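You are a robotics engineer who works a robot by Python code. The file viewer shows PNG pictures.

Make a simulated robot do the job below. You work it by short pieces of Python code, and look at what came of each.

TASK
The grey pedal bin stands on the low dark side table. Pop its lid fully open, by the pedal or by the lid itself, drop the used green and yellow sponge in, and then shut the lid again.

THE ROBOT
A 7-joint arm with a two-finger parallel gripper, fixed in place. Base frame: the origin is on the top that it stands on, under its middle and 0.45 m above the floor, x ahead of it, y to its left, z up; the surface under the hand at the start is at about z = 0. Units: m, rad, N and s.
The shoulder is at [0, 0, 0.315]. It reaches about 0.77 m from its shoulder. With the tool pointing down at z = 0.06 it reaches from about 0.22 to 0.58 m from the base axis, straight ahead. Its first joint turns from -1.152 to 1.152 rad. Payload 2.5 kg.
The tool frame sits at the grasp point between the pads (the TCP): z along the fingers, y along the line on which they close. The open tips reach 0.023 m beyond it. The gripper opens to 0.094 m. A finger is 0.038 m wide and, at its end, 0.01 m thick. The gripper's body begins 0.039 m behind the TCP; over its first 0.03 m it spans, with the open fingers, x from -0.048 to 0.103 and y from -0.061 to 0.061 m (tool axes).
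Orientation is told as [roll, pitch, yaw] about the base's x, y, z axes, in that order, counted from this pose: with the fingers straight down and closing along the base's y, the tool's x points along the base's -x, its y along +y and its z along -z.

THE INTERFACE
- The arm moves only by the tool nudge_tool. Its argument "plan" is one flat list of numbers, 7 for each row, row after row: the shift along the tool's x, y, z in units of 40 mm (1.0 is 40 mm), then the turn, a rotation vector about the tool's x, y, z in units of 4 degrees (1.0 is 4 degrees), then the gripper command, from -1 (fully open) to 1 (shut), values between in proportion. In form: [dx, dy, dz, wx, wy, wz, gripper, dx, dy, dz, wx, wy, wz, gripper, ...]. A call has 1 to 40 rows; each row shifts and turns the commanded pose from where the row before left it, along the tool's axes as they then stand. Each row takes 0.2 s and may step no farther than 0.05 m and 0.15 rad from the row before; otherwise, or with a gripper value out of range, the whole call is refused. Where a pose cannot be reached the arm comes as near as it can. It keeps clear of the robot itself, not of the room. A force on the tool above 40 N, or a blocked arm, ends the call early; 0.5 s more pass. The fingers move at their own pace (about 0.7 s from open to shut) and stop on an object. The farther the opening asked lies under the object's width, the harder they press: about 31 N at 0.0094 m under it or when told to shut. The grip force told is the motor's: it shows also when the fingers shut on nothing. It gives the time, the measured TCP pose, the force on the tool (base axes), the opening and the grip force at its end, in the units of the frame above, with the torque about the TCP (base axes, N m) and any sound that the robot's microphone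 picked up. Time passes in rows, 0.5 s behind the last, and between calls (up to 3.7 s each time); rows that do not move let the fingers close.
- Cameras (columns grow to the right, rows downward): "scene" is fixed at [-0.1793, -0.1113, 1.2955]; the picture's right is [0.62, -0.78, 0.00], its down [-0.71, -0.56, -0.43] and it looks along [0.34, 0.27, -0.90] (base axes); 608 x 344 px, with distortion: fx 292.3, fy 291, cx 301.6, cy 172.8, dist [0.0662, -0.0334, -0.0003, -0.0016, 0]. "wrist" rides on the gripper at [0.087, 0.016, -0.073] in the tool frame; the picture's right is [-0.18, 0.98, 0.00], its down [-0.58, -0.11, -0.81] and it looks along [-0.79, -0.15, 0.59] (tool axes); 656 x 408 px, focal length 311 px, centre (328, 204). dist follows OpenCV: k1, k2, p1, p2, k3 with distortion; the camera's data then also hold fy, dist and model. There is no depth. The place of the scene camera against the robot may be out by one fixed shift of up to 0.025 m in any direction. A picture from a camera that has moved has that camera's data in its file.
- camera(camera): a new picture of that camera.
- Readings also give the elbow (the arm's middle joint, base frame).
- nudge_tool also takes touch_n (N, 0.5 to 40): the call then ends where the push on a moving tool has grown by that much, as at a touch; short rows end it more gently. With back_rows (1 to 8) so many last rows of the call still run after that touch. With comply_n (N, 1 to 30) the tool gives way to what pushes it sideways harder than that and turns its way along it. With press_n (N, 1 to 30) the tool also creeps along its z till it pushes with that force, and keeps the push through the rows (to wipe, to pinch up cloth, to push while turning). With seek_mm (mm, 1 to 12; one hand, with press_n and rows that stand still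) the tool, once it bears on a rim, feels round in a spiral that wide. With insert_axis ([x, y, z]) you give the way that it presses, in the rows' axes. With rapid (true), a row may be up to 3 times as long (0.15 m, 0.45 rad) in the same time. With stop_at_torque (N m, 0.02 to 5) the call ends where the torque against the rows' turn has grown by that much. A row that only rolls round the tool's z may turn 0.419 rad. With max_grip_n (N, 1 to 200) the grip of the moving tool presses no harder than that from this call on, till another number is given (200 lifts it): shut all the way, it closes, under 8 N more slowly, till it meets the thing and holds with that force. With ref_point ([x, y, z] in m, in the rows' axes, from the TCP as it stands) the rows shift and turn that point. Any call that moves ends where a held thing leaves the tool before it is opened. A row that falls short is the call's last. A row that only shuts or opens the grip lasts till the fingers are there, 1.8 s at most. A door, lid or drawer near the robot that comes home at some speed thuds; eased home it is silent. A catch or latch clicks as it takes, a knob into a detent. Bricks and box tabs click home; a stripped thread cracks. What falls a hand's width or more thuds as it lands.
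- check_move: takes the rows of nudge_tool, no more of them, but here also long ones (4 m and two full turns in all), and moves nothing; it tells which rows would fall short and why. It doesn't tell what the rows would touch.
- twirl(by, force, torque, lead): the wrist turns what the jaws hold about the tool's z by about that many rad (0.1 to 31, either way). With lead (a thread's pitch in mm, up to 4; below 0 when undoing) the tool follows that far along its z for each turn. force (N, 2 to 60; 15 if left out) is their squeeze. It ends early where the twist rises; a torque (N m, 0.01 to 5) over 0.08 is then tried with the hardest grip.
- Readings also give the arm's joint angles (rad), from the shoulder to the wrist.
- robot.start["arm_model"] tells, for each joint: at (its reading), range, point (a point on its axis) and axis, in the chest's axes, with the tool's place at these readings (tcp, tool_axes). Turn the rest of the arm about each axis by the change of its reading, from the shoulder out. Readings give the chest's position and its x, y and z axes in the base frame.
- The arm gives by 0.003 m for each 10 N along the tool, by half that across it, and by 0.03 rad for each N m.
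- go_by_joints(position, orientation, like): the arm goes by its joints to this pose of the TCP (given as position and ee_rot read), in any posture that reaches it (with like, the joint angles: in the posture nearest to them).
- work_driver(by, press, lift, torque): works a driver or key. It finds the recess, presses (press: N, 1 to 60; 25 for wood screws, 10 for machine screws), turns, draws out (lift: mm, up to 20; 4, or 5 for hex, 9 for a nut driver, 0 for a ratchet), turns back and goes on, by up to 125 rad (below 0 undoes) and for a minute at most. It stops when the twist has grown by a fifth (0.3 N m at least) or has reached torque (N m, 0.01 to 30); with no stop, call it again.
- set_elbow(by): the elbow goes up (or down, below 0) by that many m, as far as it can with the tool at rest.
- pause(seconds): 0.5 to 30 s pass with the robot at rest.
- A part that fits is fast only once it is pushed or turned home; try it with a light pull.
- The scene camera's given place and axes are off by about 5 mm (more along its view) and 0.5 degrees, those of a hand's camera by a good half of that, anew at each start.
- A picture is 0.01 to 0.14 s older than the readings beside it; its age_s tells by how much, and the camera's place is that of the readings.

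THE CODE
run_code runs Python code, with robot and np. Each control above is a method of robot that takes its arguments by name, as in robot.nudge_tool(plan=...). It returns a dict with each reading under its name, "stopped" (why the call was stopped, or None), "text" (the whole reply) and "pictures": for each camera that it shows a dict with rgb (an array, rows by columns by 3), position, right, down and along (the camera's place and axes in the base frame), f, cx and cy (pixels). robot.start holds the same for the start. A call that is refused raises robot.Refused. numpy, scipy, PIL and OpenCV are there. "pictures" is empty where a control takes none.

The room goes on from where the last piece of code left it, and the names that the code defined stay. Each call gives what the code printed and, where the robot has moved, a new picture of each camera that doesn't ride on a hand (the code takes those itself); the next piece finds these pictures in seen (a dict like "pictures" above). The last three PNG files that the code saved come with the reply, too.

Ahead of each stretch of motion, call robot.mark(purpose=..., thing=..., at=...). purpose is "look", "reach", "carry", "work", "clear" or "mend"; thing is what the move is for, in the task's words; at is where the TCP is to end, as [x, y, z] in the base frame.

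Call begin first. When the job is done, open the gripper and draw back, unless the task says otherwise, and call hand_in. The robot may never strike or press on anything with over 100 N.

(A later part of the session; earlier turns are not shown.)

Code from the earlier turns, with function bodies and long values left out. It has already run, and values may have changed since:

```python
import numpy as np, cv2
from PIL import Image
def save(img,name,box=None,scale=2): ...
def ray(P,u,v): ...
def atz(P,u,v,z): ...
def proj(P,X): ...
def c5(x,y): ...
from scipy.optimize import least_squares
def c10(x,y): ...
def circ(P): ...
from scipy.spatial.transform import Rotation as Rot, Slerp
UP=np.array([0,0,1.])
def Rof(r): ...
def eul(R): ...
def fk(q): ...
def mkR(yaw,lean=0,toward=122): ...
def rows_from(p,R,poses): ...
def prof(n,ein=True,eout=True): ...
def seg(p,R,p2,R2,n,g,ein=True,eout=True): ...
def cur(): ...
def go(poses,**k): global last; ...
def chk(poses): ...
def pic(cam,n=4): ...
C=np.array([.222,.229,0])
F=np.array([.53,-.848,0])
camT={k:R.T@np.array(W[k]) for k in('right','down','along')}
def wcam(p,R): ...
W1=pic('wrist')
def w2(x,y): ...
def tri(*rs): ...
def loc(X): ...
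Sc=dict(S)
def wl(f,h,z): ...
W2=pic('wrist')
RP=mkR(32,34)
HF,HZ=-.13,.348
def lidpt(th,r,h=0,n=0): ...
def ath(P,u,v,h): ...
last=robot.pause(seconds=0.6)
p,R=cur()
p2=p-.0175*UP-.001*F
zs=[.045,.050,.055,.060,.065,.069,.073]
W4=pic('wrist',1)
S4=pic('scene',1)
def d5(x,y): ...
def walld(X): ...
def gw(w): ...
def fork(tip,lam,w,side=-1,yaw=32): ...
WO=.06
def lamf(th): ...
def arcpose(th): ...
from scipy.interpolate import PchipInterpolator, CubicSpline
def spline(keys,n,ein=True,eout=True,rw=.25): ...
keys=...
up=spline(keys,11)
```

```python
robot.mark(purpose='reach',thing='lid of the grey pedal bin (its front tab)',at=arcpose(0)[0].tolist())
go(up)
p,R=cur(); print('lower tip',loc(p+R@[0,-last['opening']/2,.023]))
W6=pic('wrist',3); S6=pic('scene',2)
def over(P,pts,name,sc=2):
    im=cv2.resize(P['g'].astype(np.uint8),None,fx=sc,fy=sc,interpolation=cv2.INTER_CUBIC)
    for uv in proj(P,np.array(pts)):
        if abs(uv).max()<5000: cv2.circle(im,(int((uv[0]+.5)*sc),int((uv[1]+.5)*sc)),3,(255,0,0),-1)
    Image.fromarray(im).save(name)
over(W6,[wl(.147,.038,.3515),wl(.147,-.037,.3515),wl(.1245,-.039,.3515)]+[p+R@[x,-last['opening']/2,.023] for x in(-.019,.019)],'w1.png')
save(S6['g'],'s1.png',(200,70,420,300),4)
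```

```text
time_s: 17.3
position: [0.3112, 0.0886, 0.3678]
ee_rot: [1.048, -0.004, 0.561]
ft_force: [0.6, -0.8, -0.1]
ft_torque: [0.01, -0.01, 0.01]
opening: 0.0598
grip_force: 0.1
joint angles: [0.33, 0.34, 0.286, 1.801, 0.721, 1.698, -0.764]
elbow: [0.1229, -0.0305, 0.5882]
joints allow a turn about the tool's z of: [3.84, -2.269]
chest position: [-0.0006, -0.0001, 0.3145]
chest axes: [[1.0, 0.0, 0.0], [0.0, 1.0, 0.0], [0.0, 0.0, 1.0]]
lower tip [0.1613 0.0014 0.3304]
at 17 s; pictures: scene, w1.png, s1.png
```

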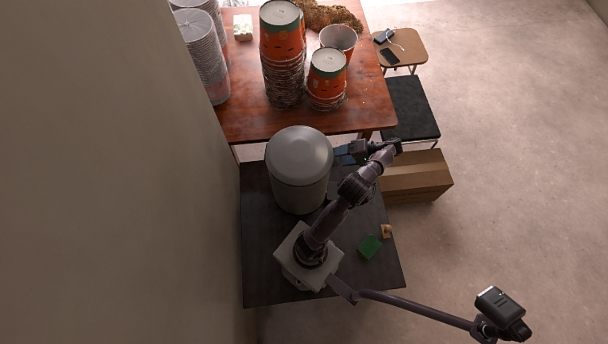

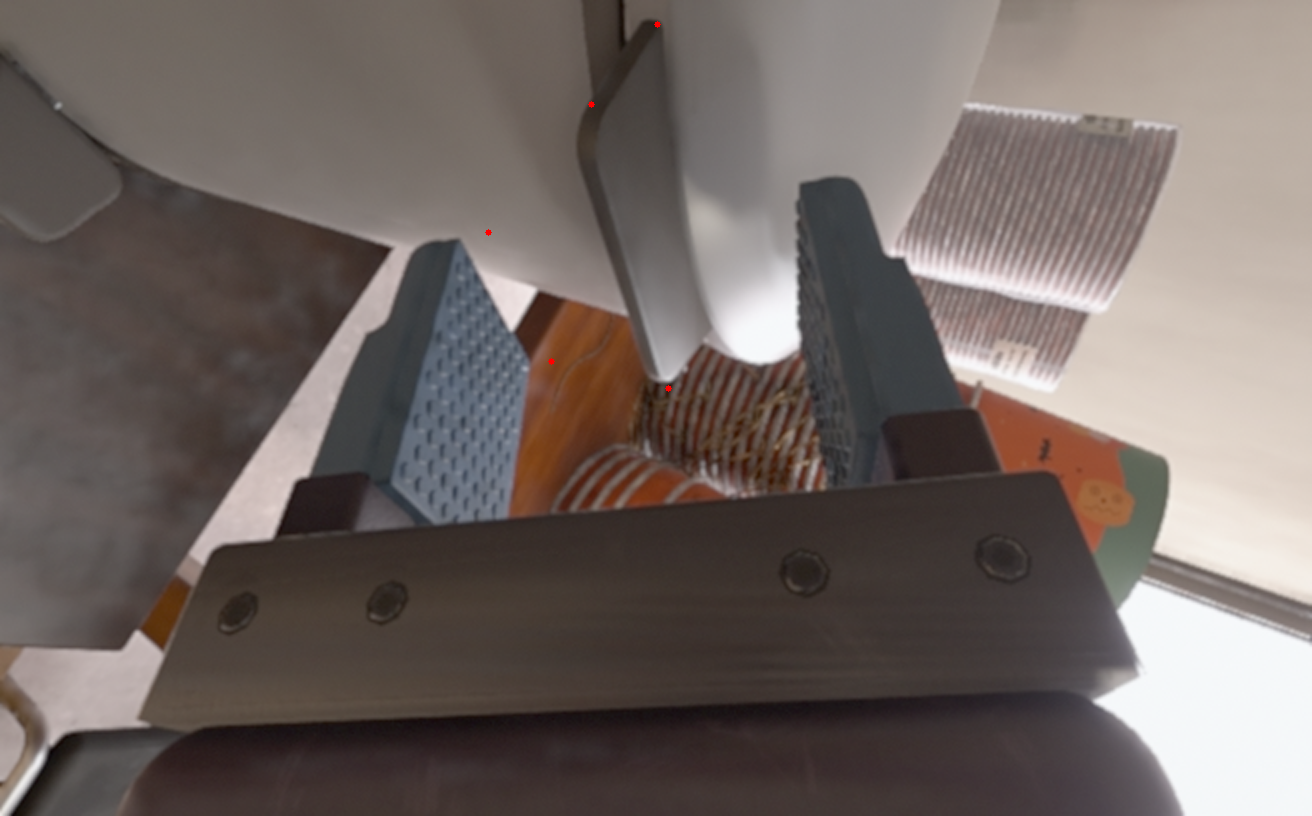

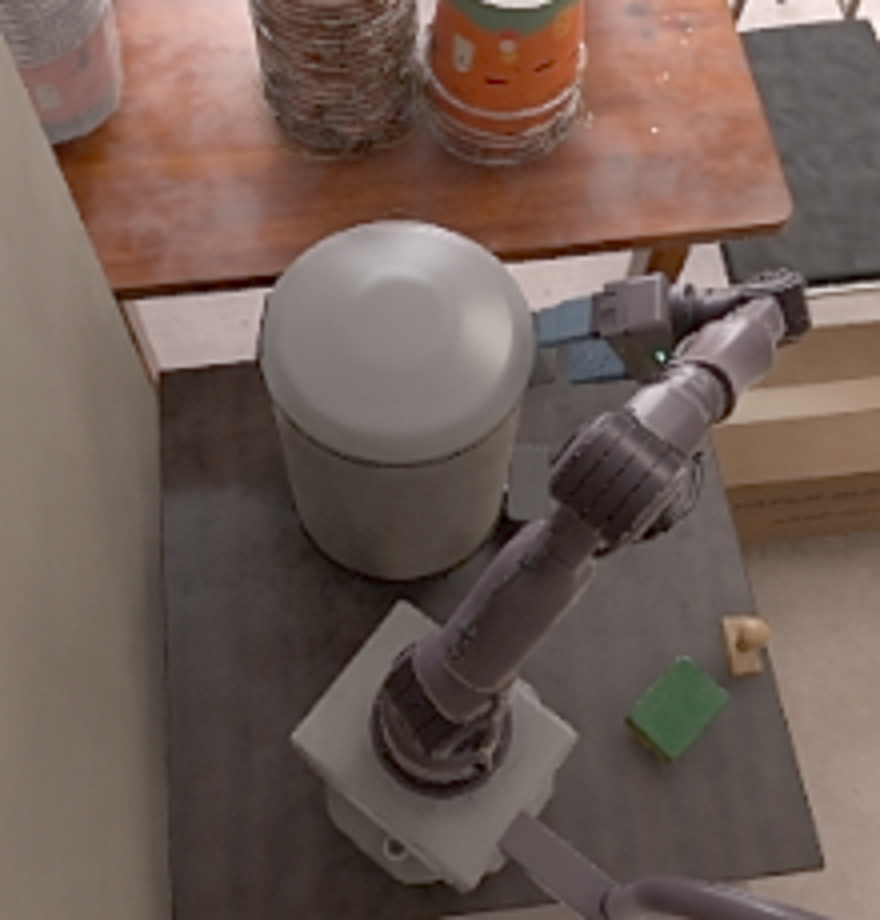

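```python
obs=[((.019,-.047,.023),(372,253)),((-.019,-.047,.023),(459,374)),((.019,.047,.023),(905,167)),
     ((.019,-.0299,.023),(458,239)),((-.019,-.0299,.023),(530,363)),((.019,.0299,.023),(801,183)),((.019,0,.023),(622,211))]
Pt=wcam(np.zeros(3),np.eye(3))
def res(d):
    P=dict(Pt); P['position']=Pt['position']+d[:3]
    return np.concatenate([proj(P,np.array(x)+[0,np.sign(x[1])*d[3],0])[0]-w2(*uv) for x,uv in obs])
rr=least_squares(res,np.zeros(4),x_scale=.001); print(rr.x,rr.fun.round(1)); DW=rr.x[:3]
def fixw(P):
    Rw=np.stack([P['right'],P['down'],P['along']],1)@np.stack([camT['right'],camT['down'],camT['along']],1).T
    Q=dict(P); Q['position']=P['position']+Rw@DW; return Q
for a,b in [((955,372),(660,392)),((1018,172),(590,130)),((1130,124),(660,24))]:
    X,e=tri(ray(fixw(W1),*w2(*a)),ray(fixw(W6),*w2(*b))); print('tab',e,loc(X))
for P,ps in [(W2,[(800,275),(980,452),(1300,768)]),(W1,[(730,38),(920,245)]),(W6,[(200,186),(390,247),(620,315)])]:
    for pp in ps:
        o,d=ray(fixw(P),*w2(*pp)); d2=d[:2]/np.linalg.norm(d[:2]); v=C[:2]-o[:2]; print('silh dist',round(d2[0]*v[1]-d2[1]*v[0],4))
```

```text
[-0.0006  0.0013  0.001   0.0021] [ 1.1 -0.8  0.4  0.4 -0.4 -0.4 -0.4 -0.5 -1.3  1.7  0.3 -0.2  0.1  0.3]
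tab [0.0003, 0.0003] [0.1325 0.063  0.3373]
tab [0.0001, 0.0001] [ 0.146  -0.0322  0.3509]
tab [0.0007, 0.0007] [ 0.1266 -0.0401  0.3558]
silh dist 0.1266
silh dist 0.1257
silh dist 0.125
silh dist 0.126
silh dist 0.1249
silh dist 0.1226
silh dist 0.1251
silh dist 0.125
at 17 s; pictures: none, as the robot has not moved
```

```python
def arcpose(th): return fork(lidpt(th,.2625-.007*min(max(th,0),90)/70),lamf(max(th,0)),WO)
robot.mark(purpose='work',thing='lid of the grey pedal bin',at=arcpose(92)[0].tolist())
path=[fork(wl(.148,0,.331),60,WO),fork(wl(.137,0,.333),60,WO),fork(wl(.1325,0,.339),60,WO)]+[arcpose(t) for t in [0.5,3.5,8,14,20,26,32,38,44,50,56,61,64.5,67]]
go(path)
p,R=cur(); print('lower tip',loc(p+R@[0,-last['opening']/2,.023]))
W7=pic('wrist',3); S7=pic('scene',2)
save(W7['g'],'w1.png',None,2); save(S7['g'],'s1.png',(200,70,420,300),5)
```

```text
time_s: 21.2
position: [0.2043, 0.2537, 0.6221]
ee_rot: [0.889, 0.002, 0.56]
ft_force: [0.1, 0.5, 0.1]
ft_torque: [-0.01, -0.03, 0.03]
opening: 0.0601
grip_force: 0.1
joint angles: [0.045, 0.016, 0.527, 1.258, 0.918, 1.819, 0.19]
elbow: [0.0265, 0.0129, 0.6143]
joints allow a turn about the tool's z of: [2.793, -3.142]
chest position: [-0.0006, -0.0001, 0.3145]
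chest axes: [[1.0, 0.0, 0.0], [0.0, 1.0, 0.0], [0.0, 0.0, 1.0]]
lower tip [-0.0292 -0.002   0.5843]
at 21 s; pictures: scene, w1.png, s1.png
```

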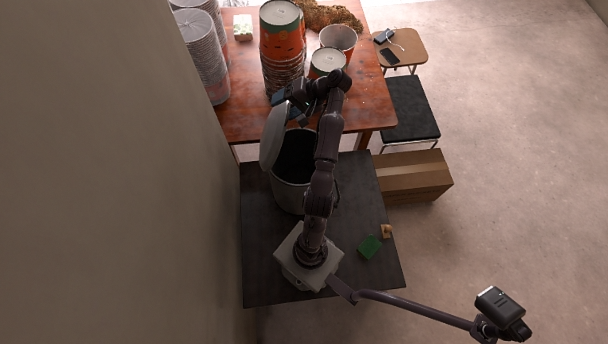

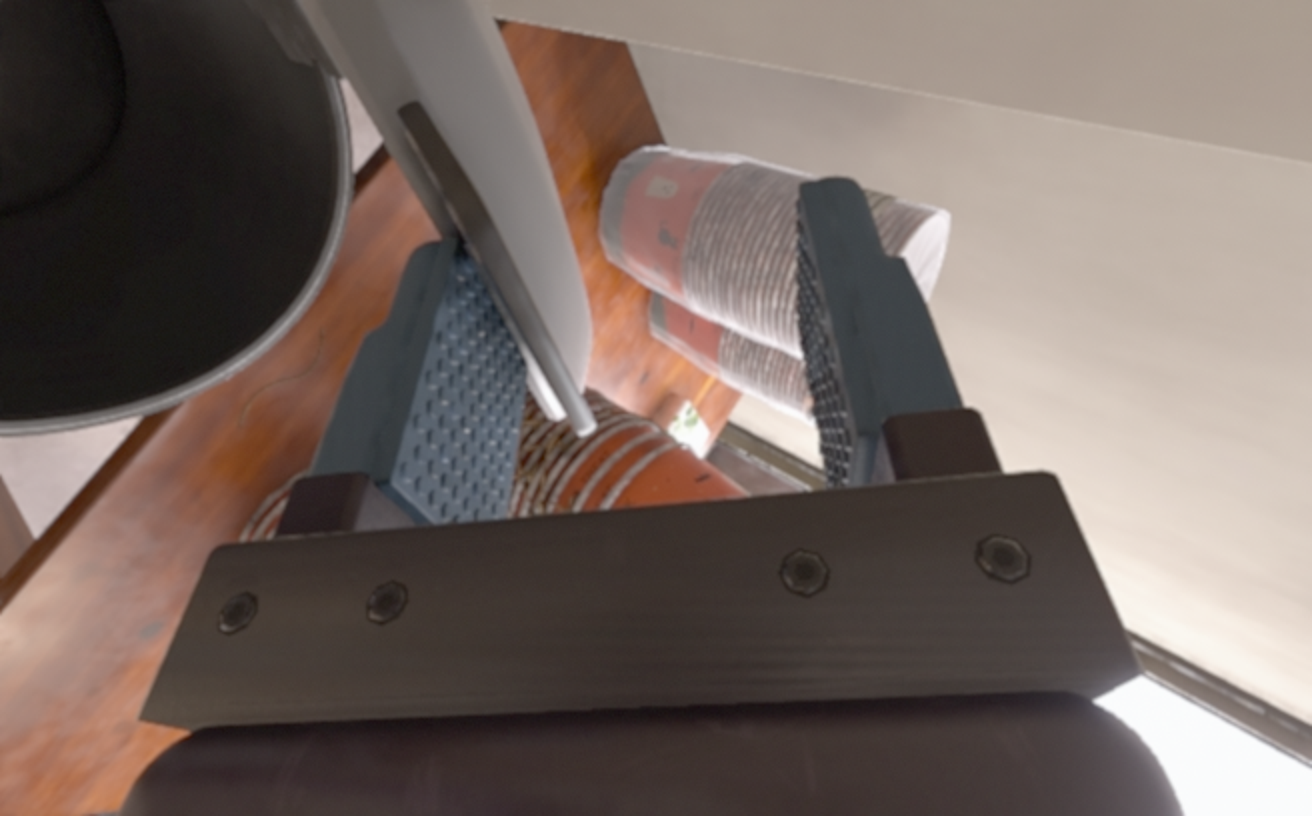

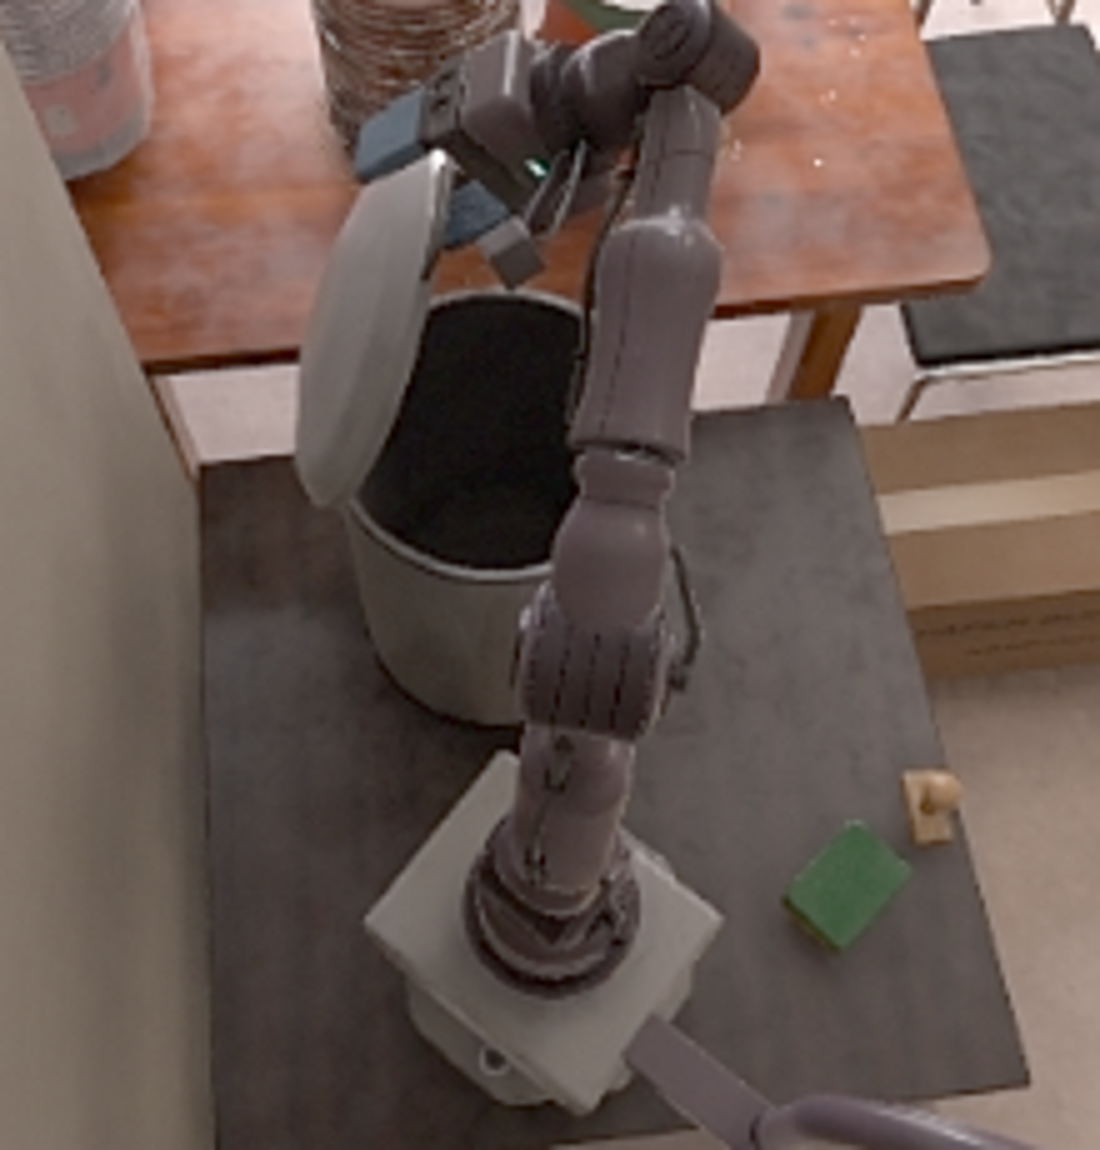

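```python
def pol(l): return round(float(np.degrees(np.arctan2(l[2]-HZ,l[0]-HF))),1),round(float(np.hypot(l[2]-HZ,l[0]-HF)),4)
for uv,h in [((597,433),.038),((443,150),-.038),((418,100),-.039),((400,108),-.039)]:
    l=ath(fixw(W7),*w2(*uv),h); print(l,pol(l))
go([arcpose(t) for t in np.arange(68,78.1,1)],touch_n=2.5)
p,R=cur(); print('lower tip',pol(loc(p+R@[0,-last['opening']/2,.023])))
W8=pic('wrist',2); S8=pic('scene',2)
save(W8['g'],'w1.png',None,1.5); save(S8['g'],'s1.png',(200,70,420,300),5)
```

```text
[-0.0293  0.038   0.5954] (67.9, 0.2671)
[-0.0301 -0.038   0.5871] (67.3, 0.2592)
[-0.0381 -0.039   0.5703] (67.5, 0.2405)
[-0.0349 -0.039   0.569 ] (66.7, 0.2406)
time_s: 23.8
position: [0.1806, 0.2965, 0.6358]
ee_rot: [0.854, -0.002, 0.553]
ft_force: [0.4, -0.2, -0.5]
ft_torque: [0.0, 0.0, 0.02]
opening: 0.0601
grip_force: 0.2
joint angles: [-0.075, 0.056, 0.618, 1.154, 0.822, 1.721, 0.36]
elbow: [0.0358, 0.019, 0.6138]
joints allow a turn about the tool's z of: [2.618, -3.316]
chest position: [-0.0006, -0.0001, 0.3145]
chest axes: [[1.0, 0.0, 0.0], [0.0, 1.0, 0.0], [0.0, 0.0, 1.0]]
lower tip (78.0, 0.2556)
at 24 s; pictures: scene, w1.png, s1.png
```

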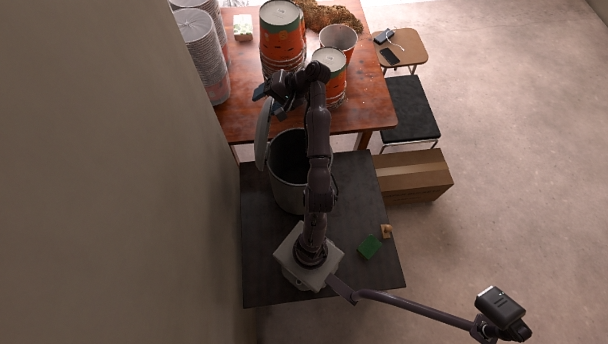

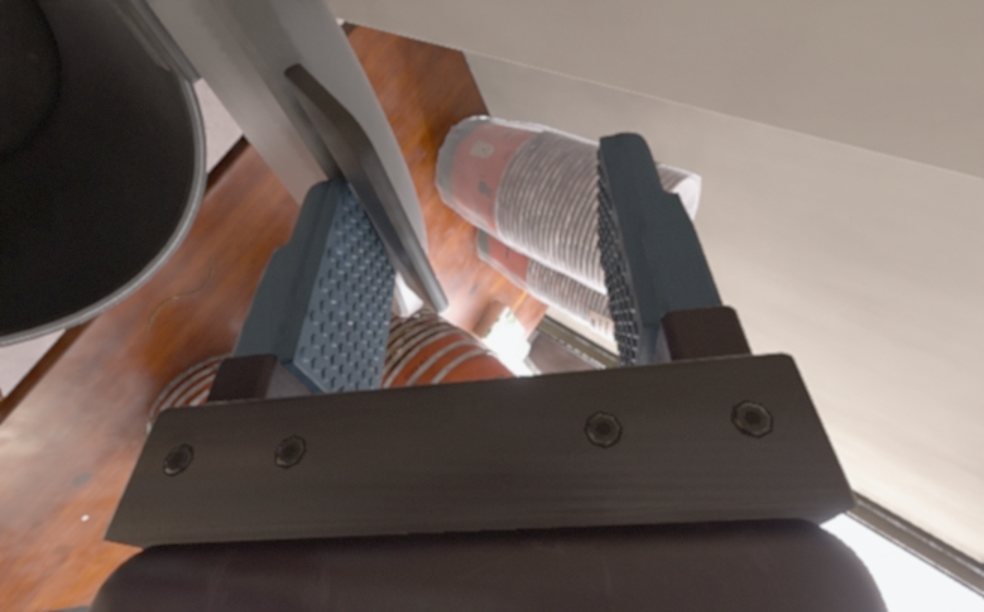

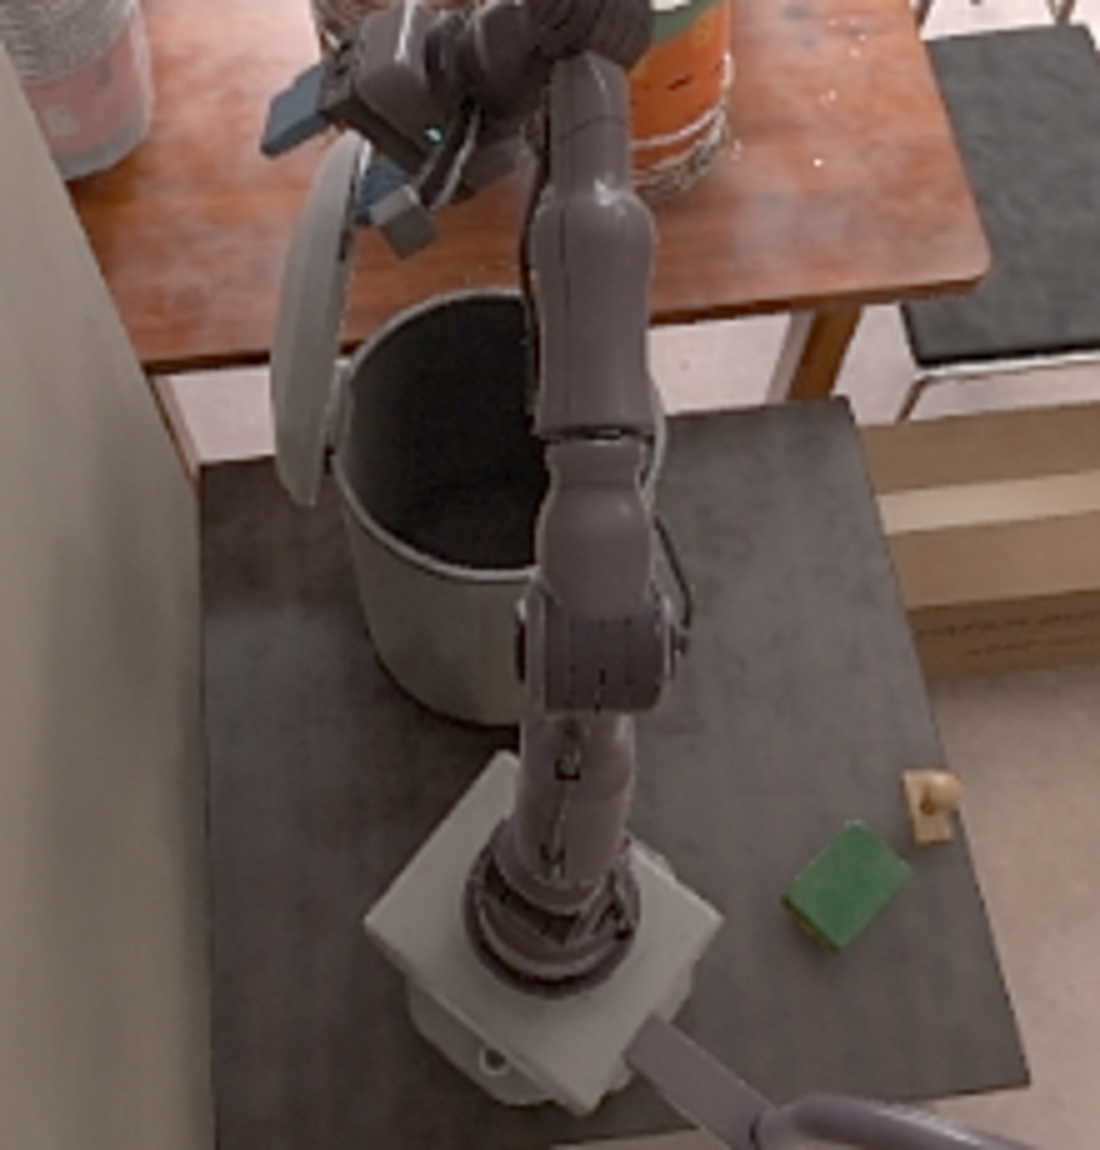

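```python
go([arcpose(t) for t in np.arange(79,91.1,1)],touch_n=2.5)
p,R=cur(); print('lower tip',pol(loc(p+R@[0,-last['opening']/2,.023])))
W9=pic('wrist',2); S9=pic('scene',2)
save(W9['g'],'w1.png',None,2); save(S9['g'],'s1.png',(200,70,420,300),5)
```

```text
time_s: 26.9
position: [0.1494, 0.3462, 0.6373]
ee_rot: [0.826, 0.003, 0.56]
ft_force: [-0.2, 0.3, -0.9]
ft_torque: [0.01, -0.02, 0.01]
opening: 0.0601
grip_force: 0.0
joint angles: [-0.25, 0.129, 0.71, 1.065, 0.668, 1.604, 0.536]
elbow: [0.052, 0.033, 0.611]
joints allow a turn about the tool's z of: [2.443, -3.491]
chest position: [-0.0006, -0.0001, 0.3145]
chest axes: [[1.0, 0.0, 0.0], [0.0, 1.0, 0.0], [0.0, 0.0, 1.0]]
lower tip (91.0, 0.2517)
at 27 s; pictures: scene, w1.png, s1.png
```

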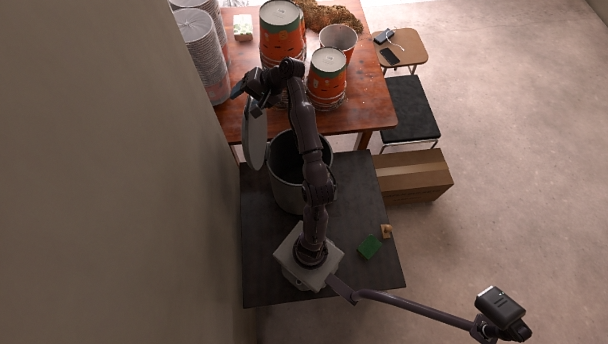

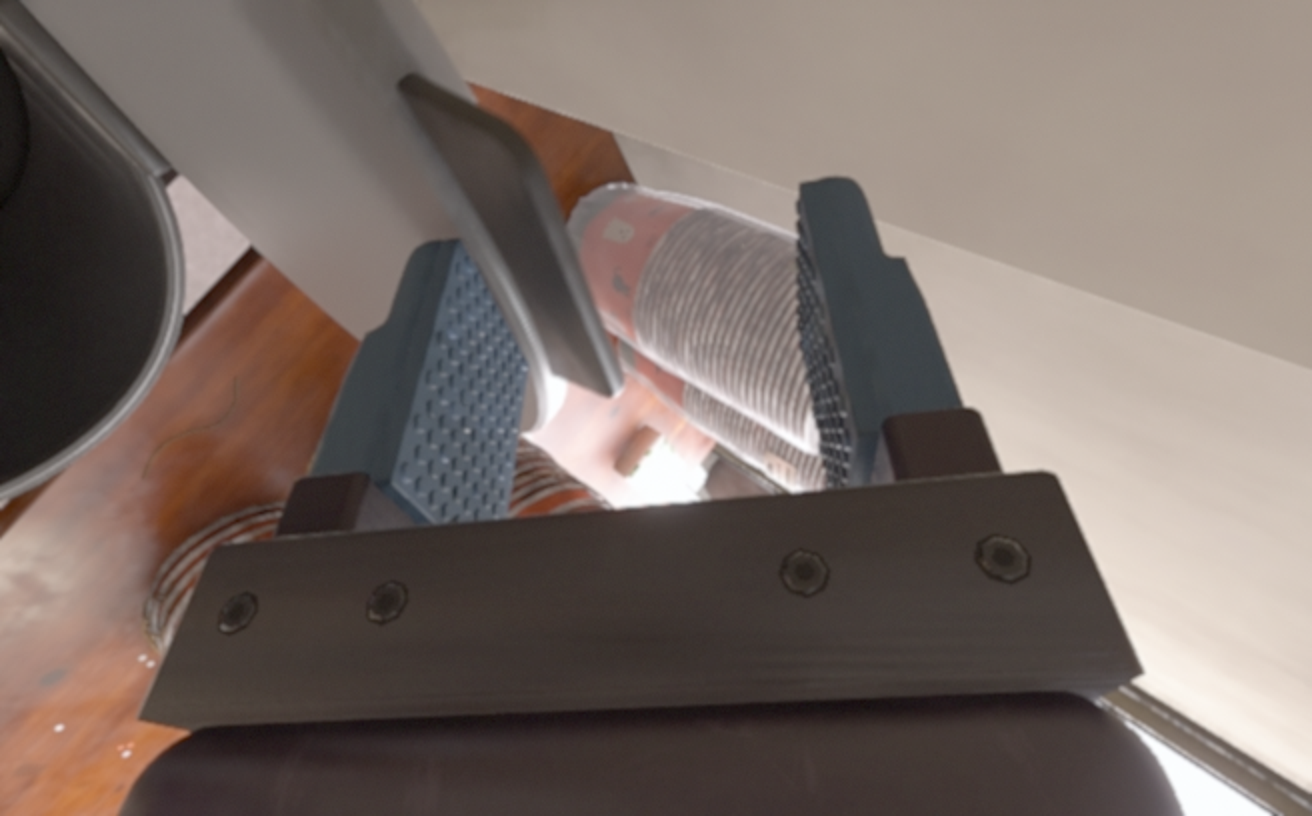

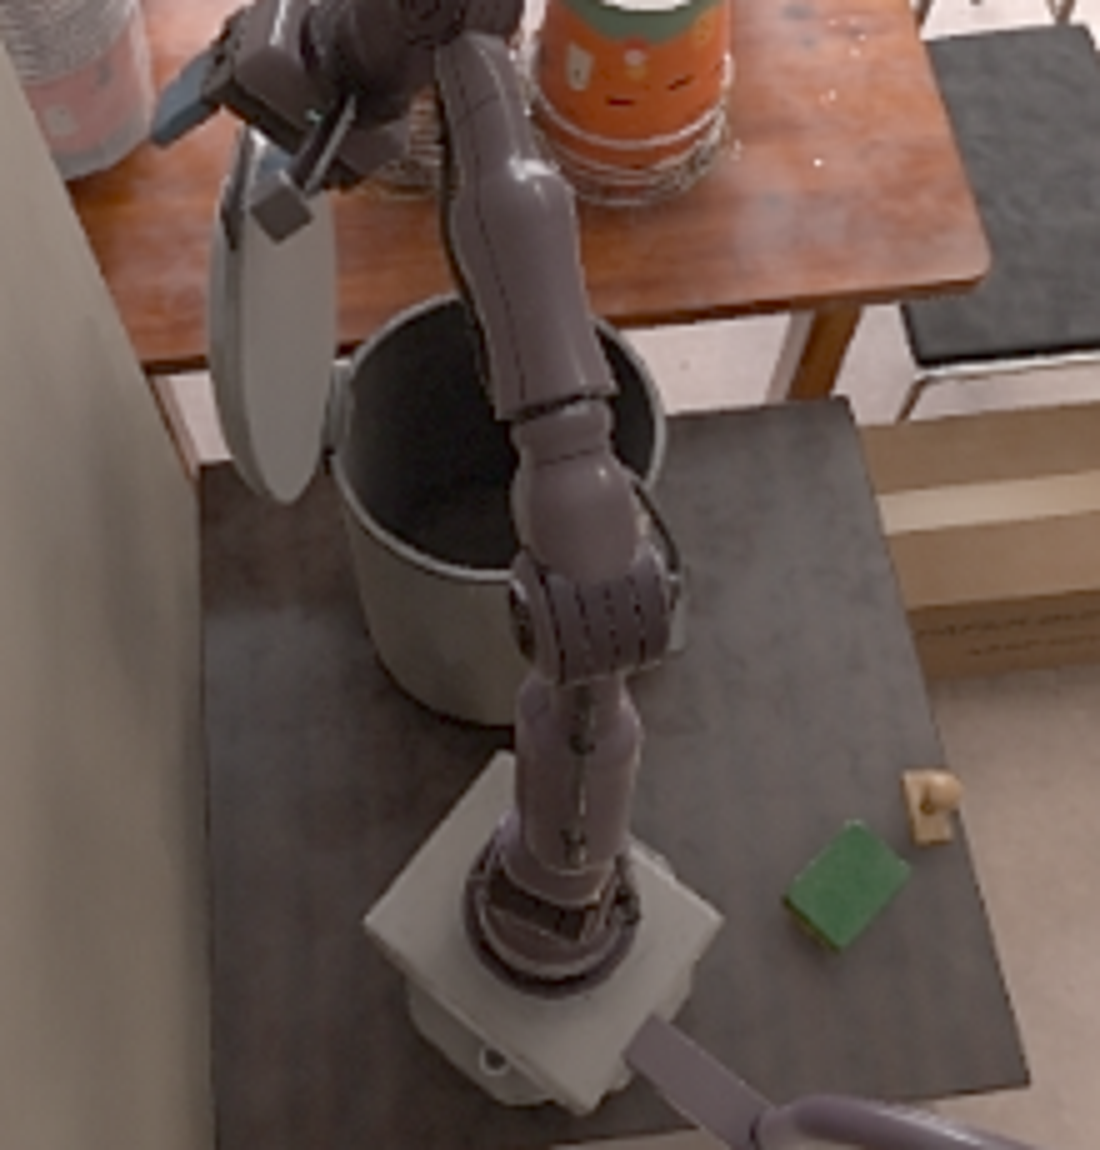

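```python
W10=pic('wrist',2); S10=pic('scene',2)
save(W10['g'],'w1.png',None,2); save(S10['g'],'s1.png',(200,70,420,300),5)
p,R=cur(); print('upper tip wall dist',[walld(p+R@[x,.042,.023]) for x in(-.019,.019)],'cam',walld(W10['position']))
```

```text
upper tip wall dist [np.float64(0.10441595184935759), np.float64(0.09592328158550333)] cam 0.16574424000000001
at 27 s; pictures: w1.png, s1.png
```

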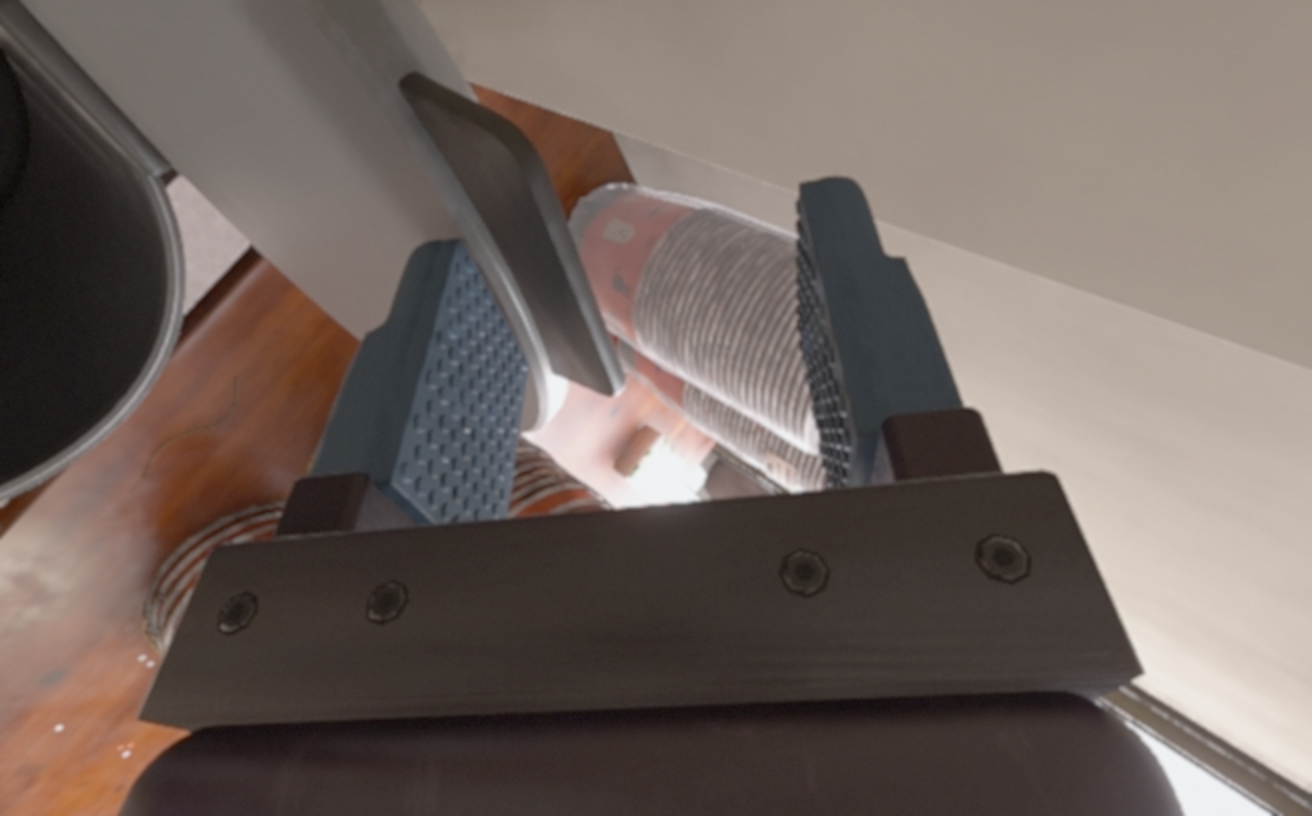

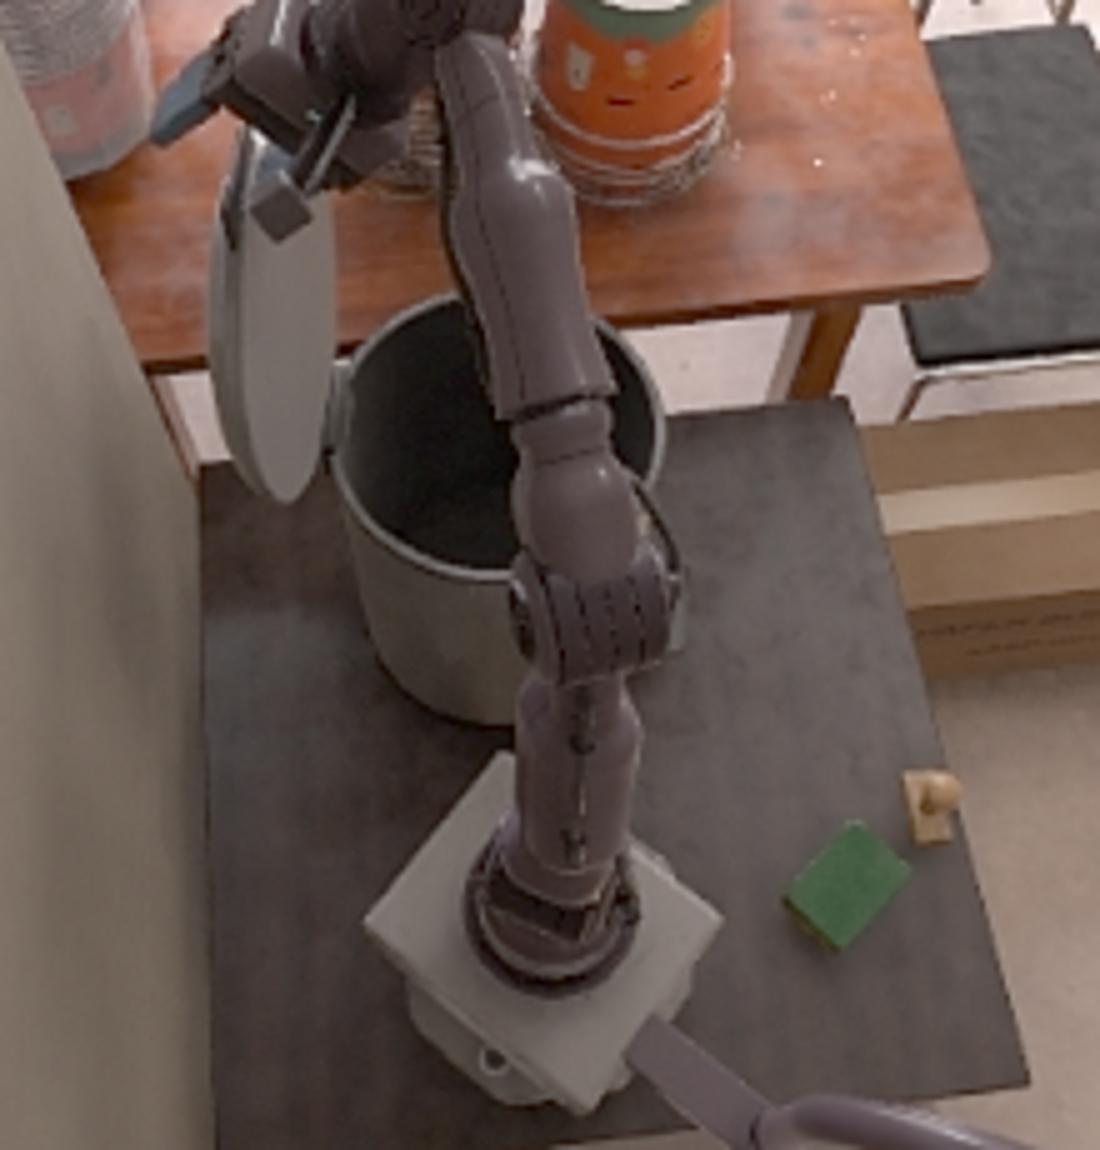

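```python
robot.mark(purpose='work',thing='lid of the grey pedal bin',at=arcpose(99)[0].tolist())
go([arcpose(t) for t in np.arange(92,99.1,1)],touch_n=2.0)
p,R=cur(); print('lower tip',pol(loc(p+R@[0,-last['opening']/2,.023])))
W11=pic('wrist',2); S11=pic('scene',2)
save(W11['g'],'w1.png',None,2); save(S11['g'],'s1.png',(200,70,420,300),5)
```

```text
time_s: 28.3
position: [0.1454, 0.3539, 0.6406]
ee_rot: [0.818, -0.003, 0.562]
ft_force: [0.6, 0.0, -0.7]
ft_torque: [0.0, -0.02, -0.01]
opening: 0.0598
grip_force: 0.1
joint angles: [-0.279, 0.147, 0.719, 1.033, 0.635, 1.599, 0.564]
elbow: [0.0582, 0.0359, 0.6094]
joints allow a turn about the tool's z of: [2.443, -3.665]
chest position: [-0.0006, -0.0001, 0.3145]
chest axes: [[1.0, 0.0, 0.0], [0.0, 1.0, 0.0], [0.0, 0.0, 1.0]]
stopped in row 3: the force on the tool changed by as much as was asked; the commanded pose now lies on the row's line, as far along as the tool got
lower tip (92.9, 0.2554)
at 28 s; pictures: scene, w1.png, s1.png
```

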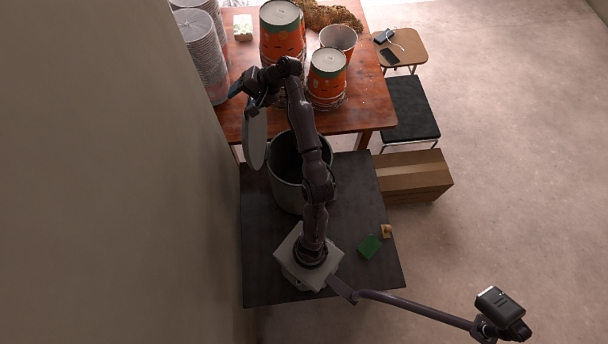

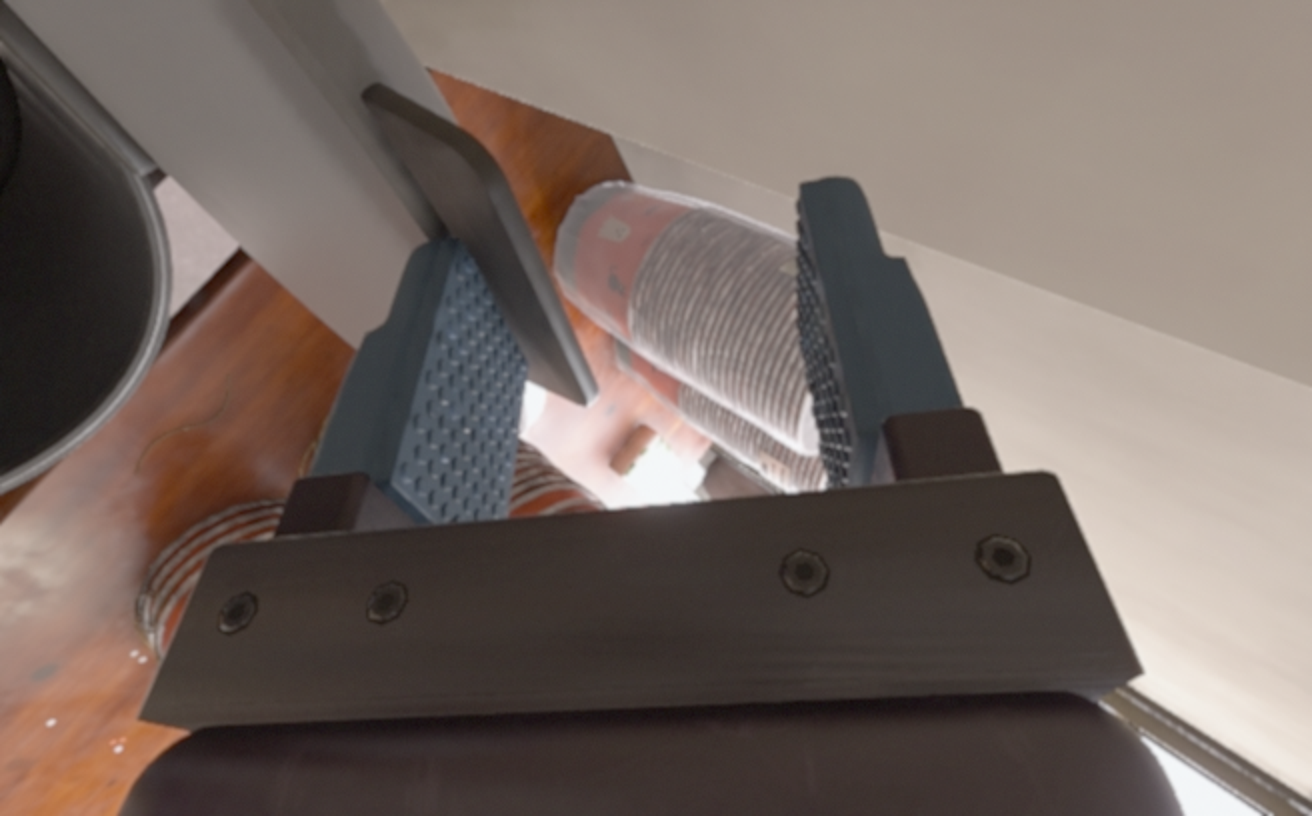

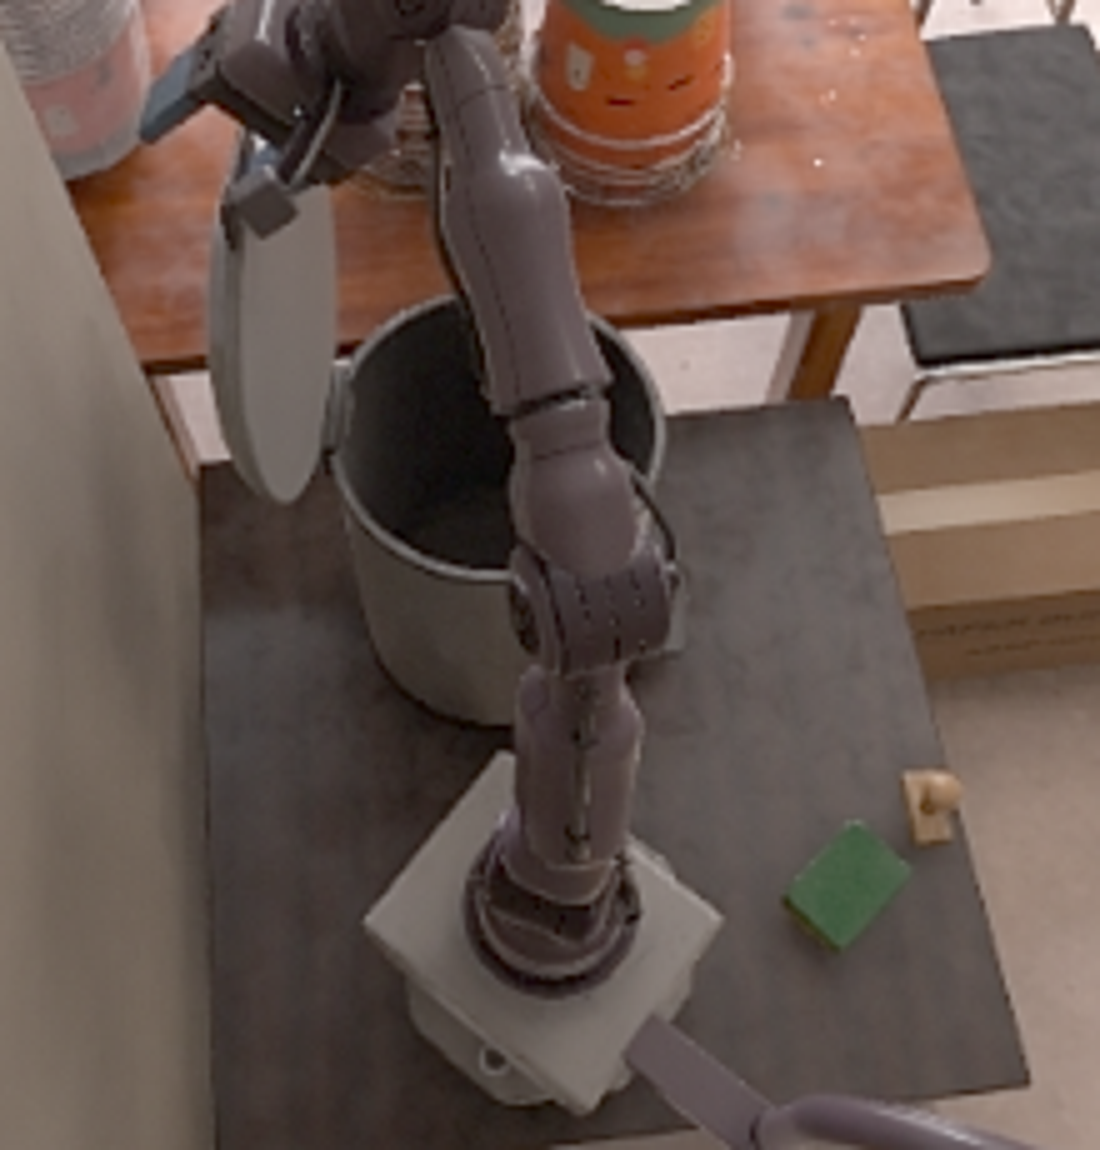

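```python
p,R=cur(); print('contact',loc(p+R@[0,-.032,.023]))
for P,uvs in [(W11,[((588,407),.037),((478,165),-.037),((362,95),-.039)]),(W10,[((613,398),.037),((513,152),-.037)])]:
    for uv,h in uvs:
        l=ath(fixw(P),*w2(*uv),h); print(l,pol(l))
def e12(x,y): return (340+(x+.5)/12-.5,210+(y+.5)/12-.5)
cs=np.array([atz(Sc,*e12(*q),.03) for q in [(372,282),(512,402),(342,600),(200,472)]]); print(cs,cs.mean(0))
SP=cs.mean(0); RS=mkR(-6)
keys=[(p,R,gw(.06)),(p+.06*F,mkR(32,46),gw(.06)),(p+.14*F-.005*UP,mkR(30,40),gw(.06)),(np.array([.30,.07,.53]),mkR(18,22),-1),(np.array([.275,-.11,.32]),mkR(3,6),-1),(np.array([SP[0]+.008,SP[1],.11]),RS,-1)]
toS=spline(keys,23)
print(max(np.linalg.norm(toS[i+1][0]-toS[i][0]) for i in range(len(toS)-1)))
chk(toS+seg(toS[-1][0],RS,(SP[0]+.003,SP[1],.029),RS,4,-1))
```

```text
contact [-0.1414  0.0014  0.6015]
[-0.1453  0.037   0.6094] (93.3, 0.2618)
[-0.1411 -0.037   0.619 ] (92.3, 0.2713)
[-0.1423 -0.039   0.5832] (93.0, 0.2355)
[-0.1453  0.037   0.6072] (93.4, 0.2597)
[-0.1412 -0.037   0.6149] (92.4, 0.2671)
[[ 0.2447 -0.1488  0.03  ]
 [ 0.2391 -0.2108  0.03  ]
 [ 0.1434 -0.2007  0.03  ]
 [ 0.1491 -0.138   0.03  ]] [ 0.1941 -0.1746  0.03  ]
0.04287310902982998
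every row is in reach
at 28 s; pictures: scene
```

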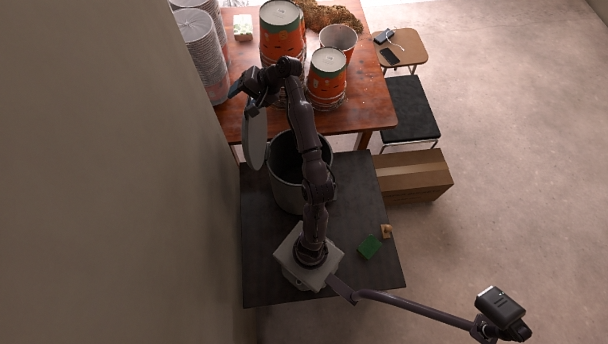

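```python
robot.mark(purpose='reach',thing='used green and yellow sponge',at=[SP[0]+.003,SP[1],.029])
go(toS)
W12=pic('wrist',3); S12=pic('scene',4)
over(W12,list(cs),'w1.png'); save(S12['g'],'s1.png',(200,70,420,300),5)
```

```text
time_s: 33.2
position: [0.2029, -0.1783, 0.1062]
ee_rot: [-0.001, 0.004, -0.108]
ft_force: [-0.2, -0.7, 0.3]
ft_torque: [0.0, 0.0, 0.01]
opening: 0.0939
grip_force: 0.1
joint angles: [0.749, 0.515, 0.031, 2.386, -0.07, 0.244, -0.545]
elbow: [0.1234, -0.1162, 0.5633]
joints allow a turn about the tool's z of: [4.712, -2.967]
chest position: [-0.0006, -0.0001, 0.3145]
chest axes: [[1.0, 0.0, 0.0], [0.0, 1.0, 0.0], [0.0, 0.0, 1.0]]
at 33 s; pictures: scene, w1.png, s1.png
```

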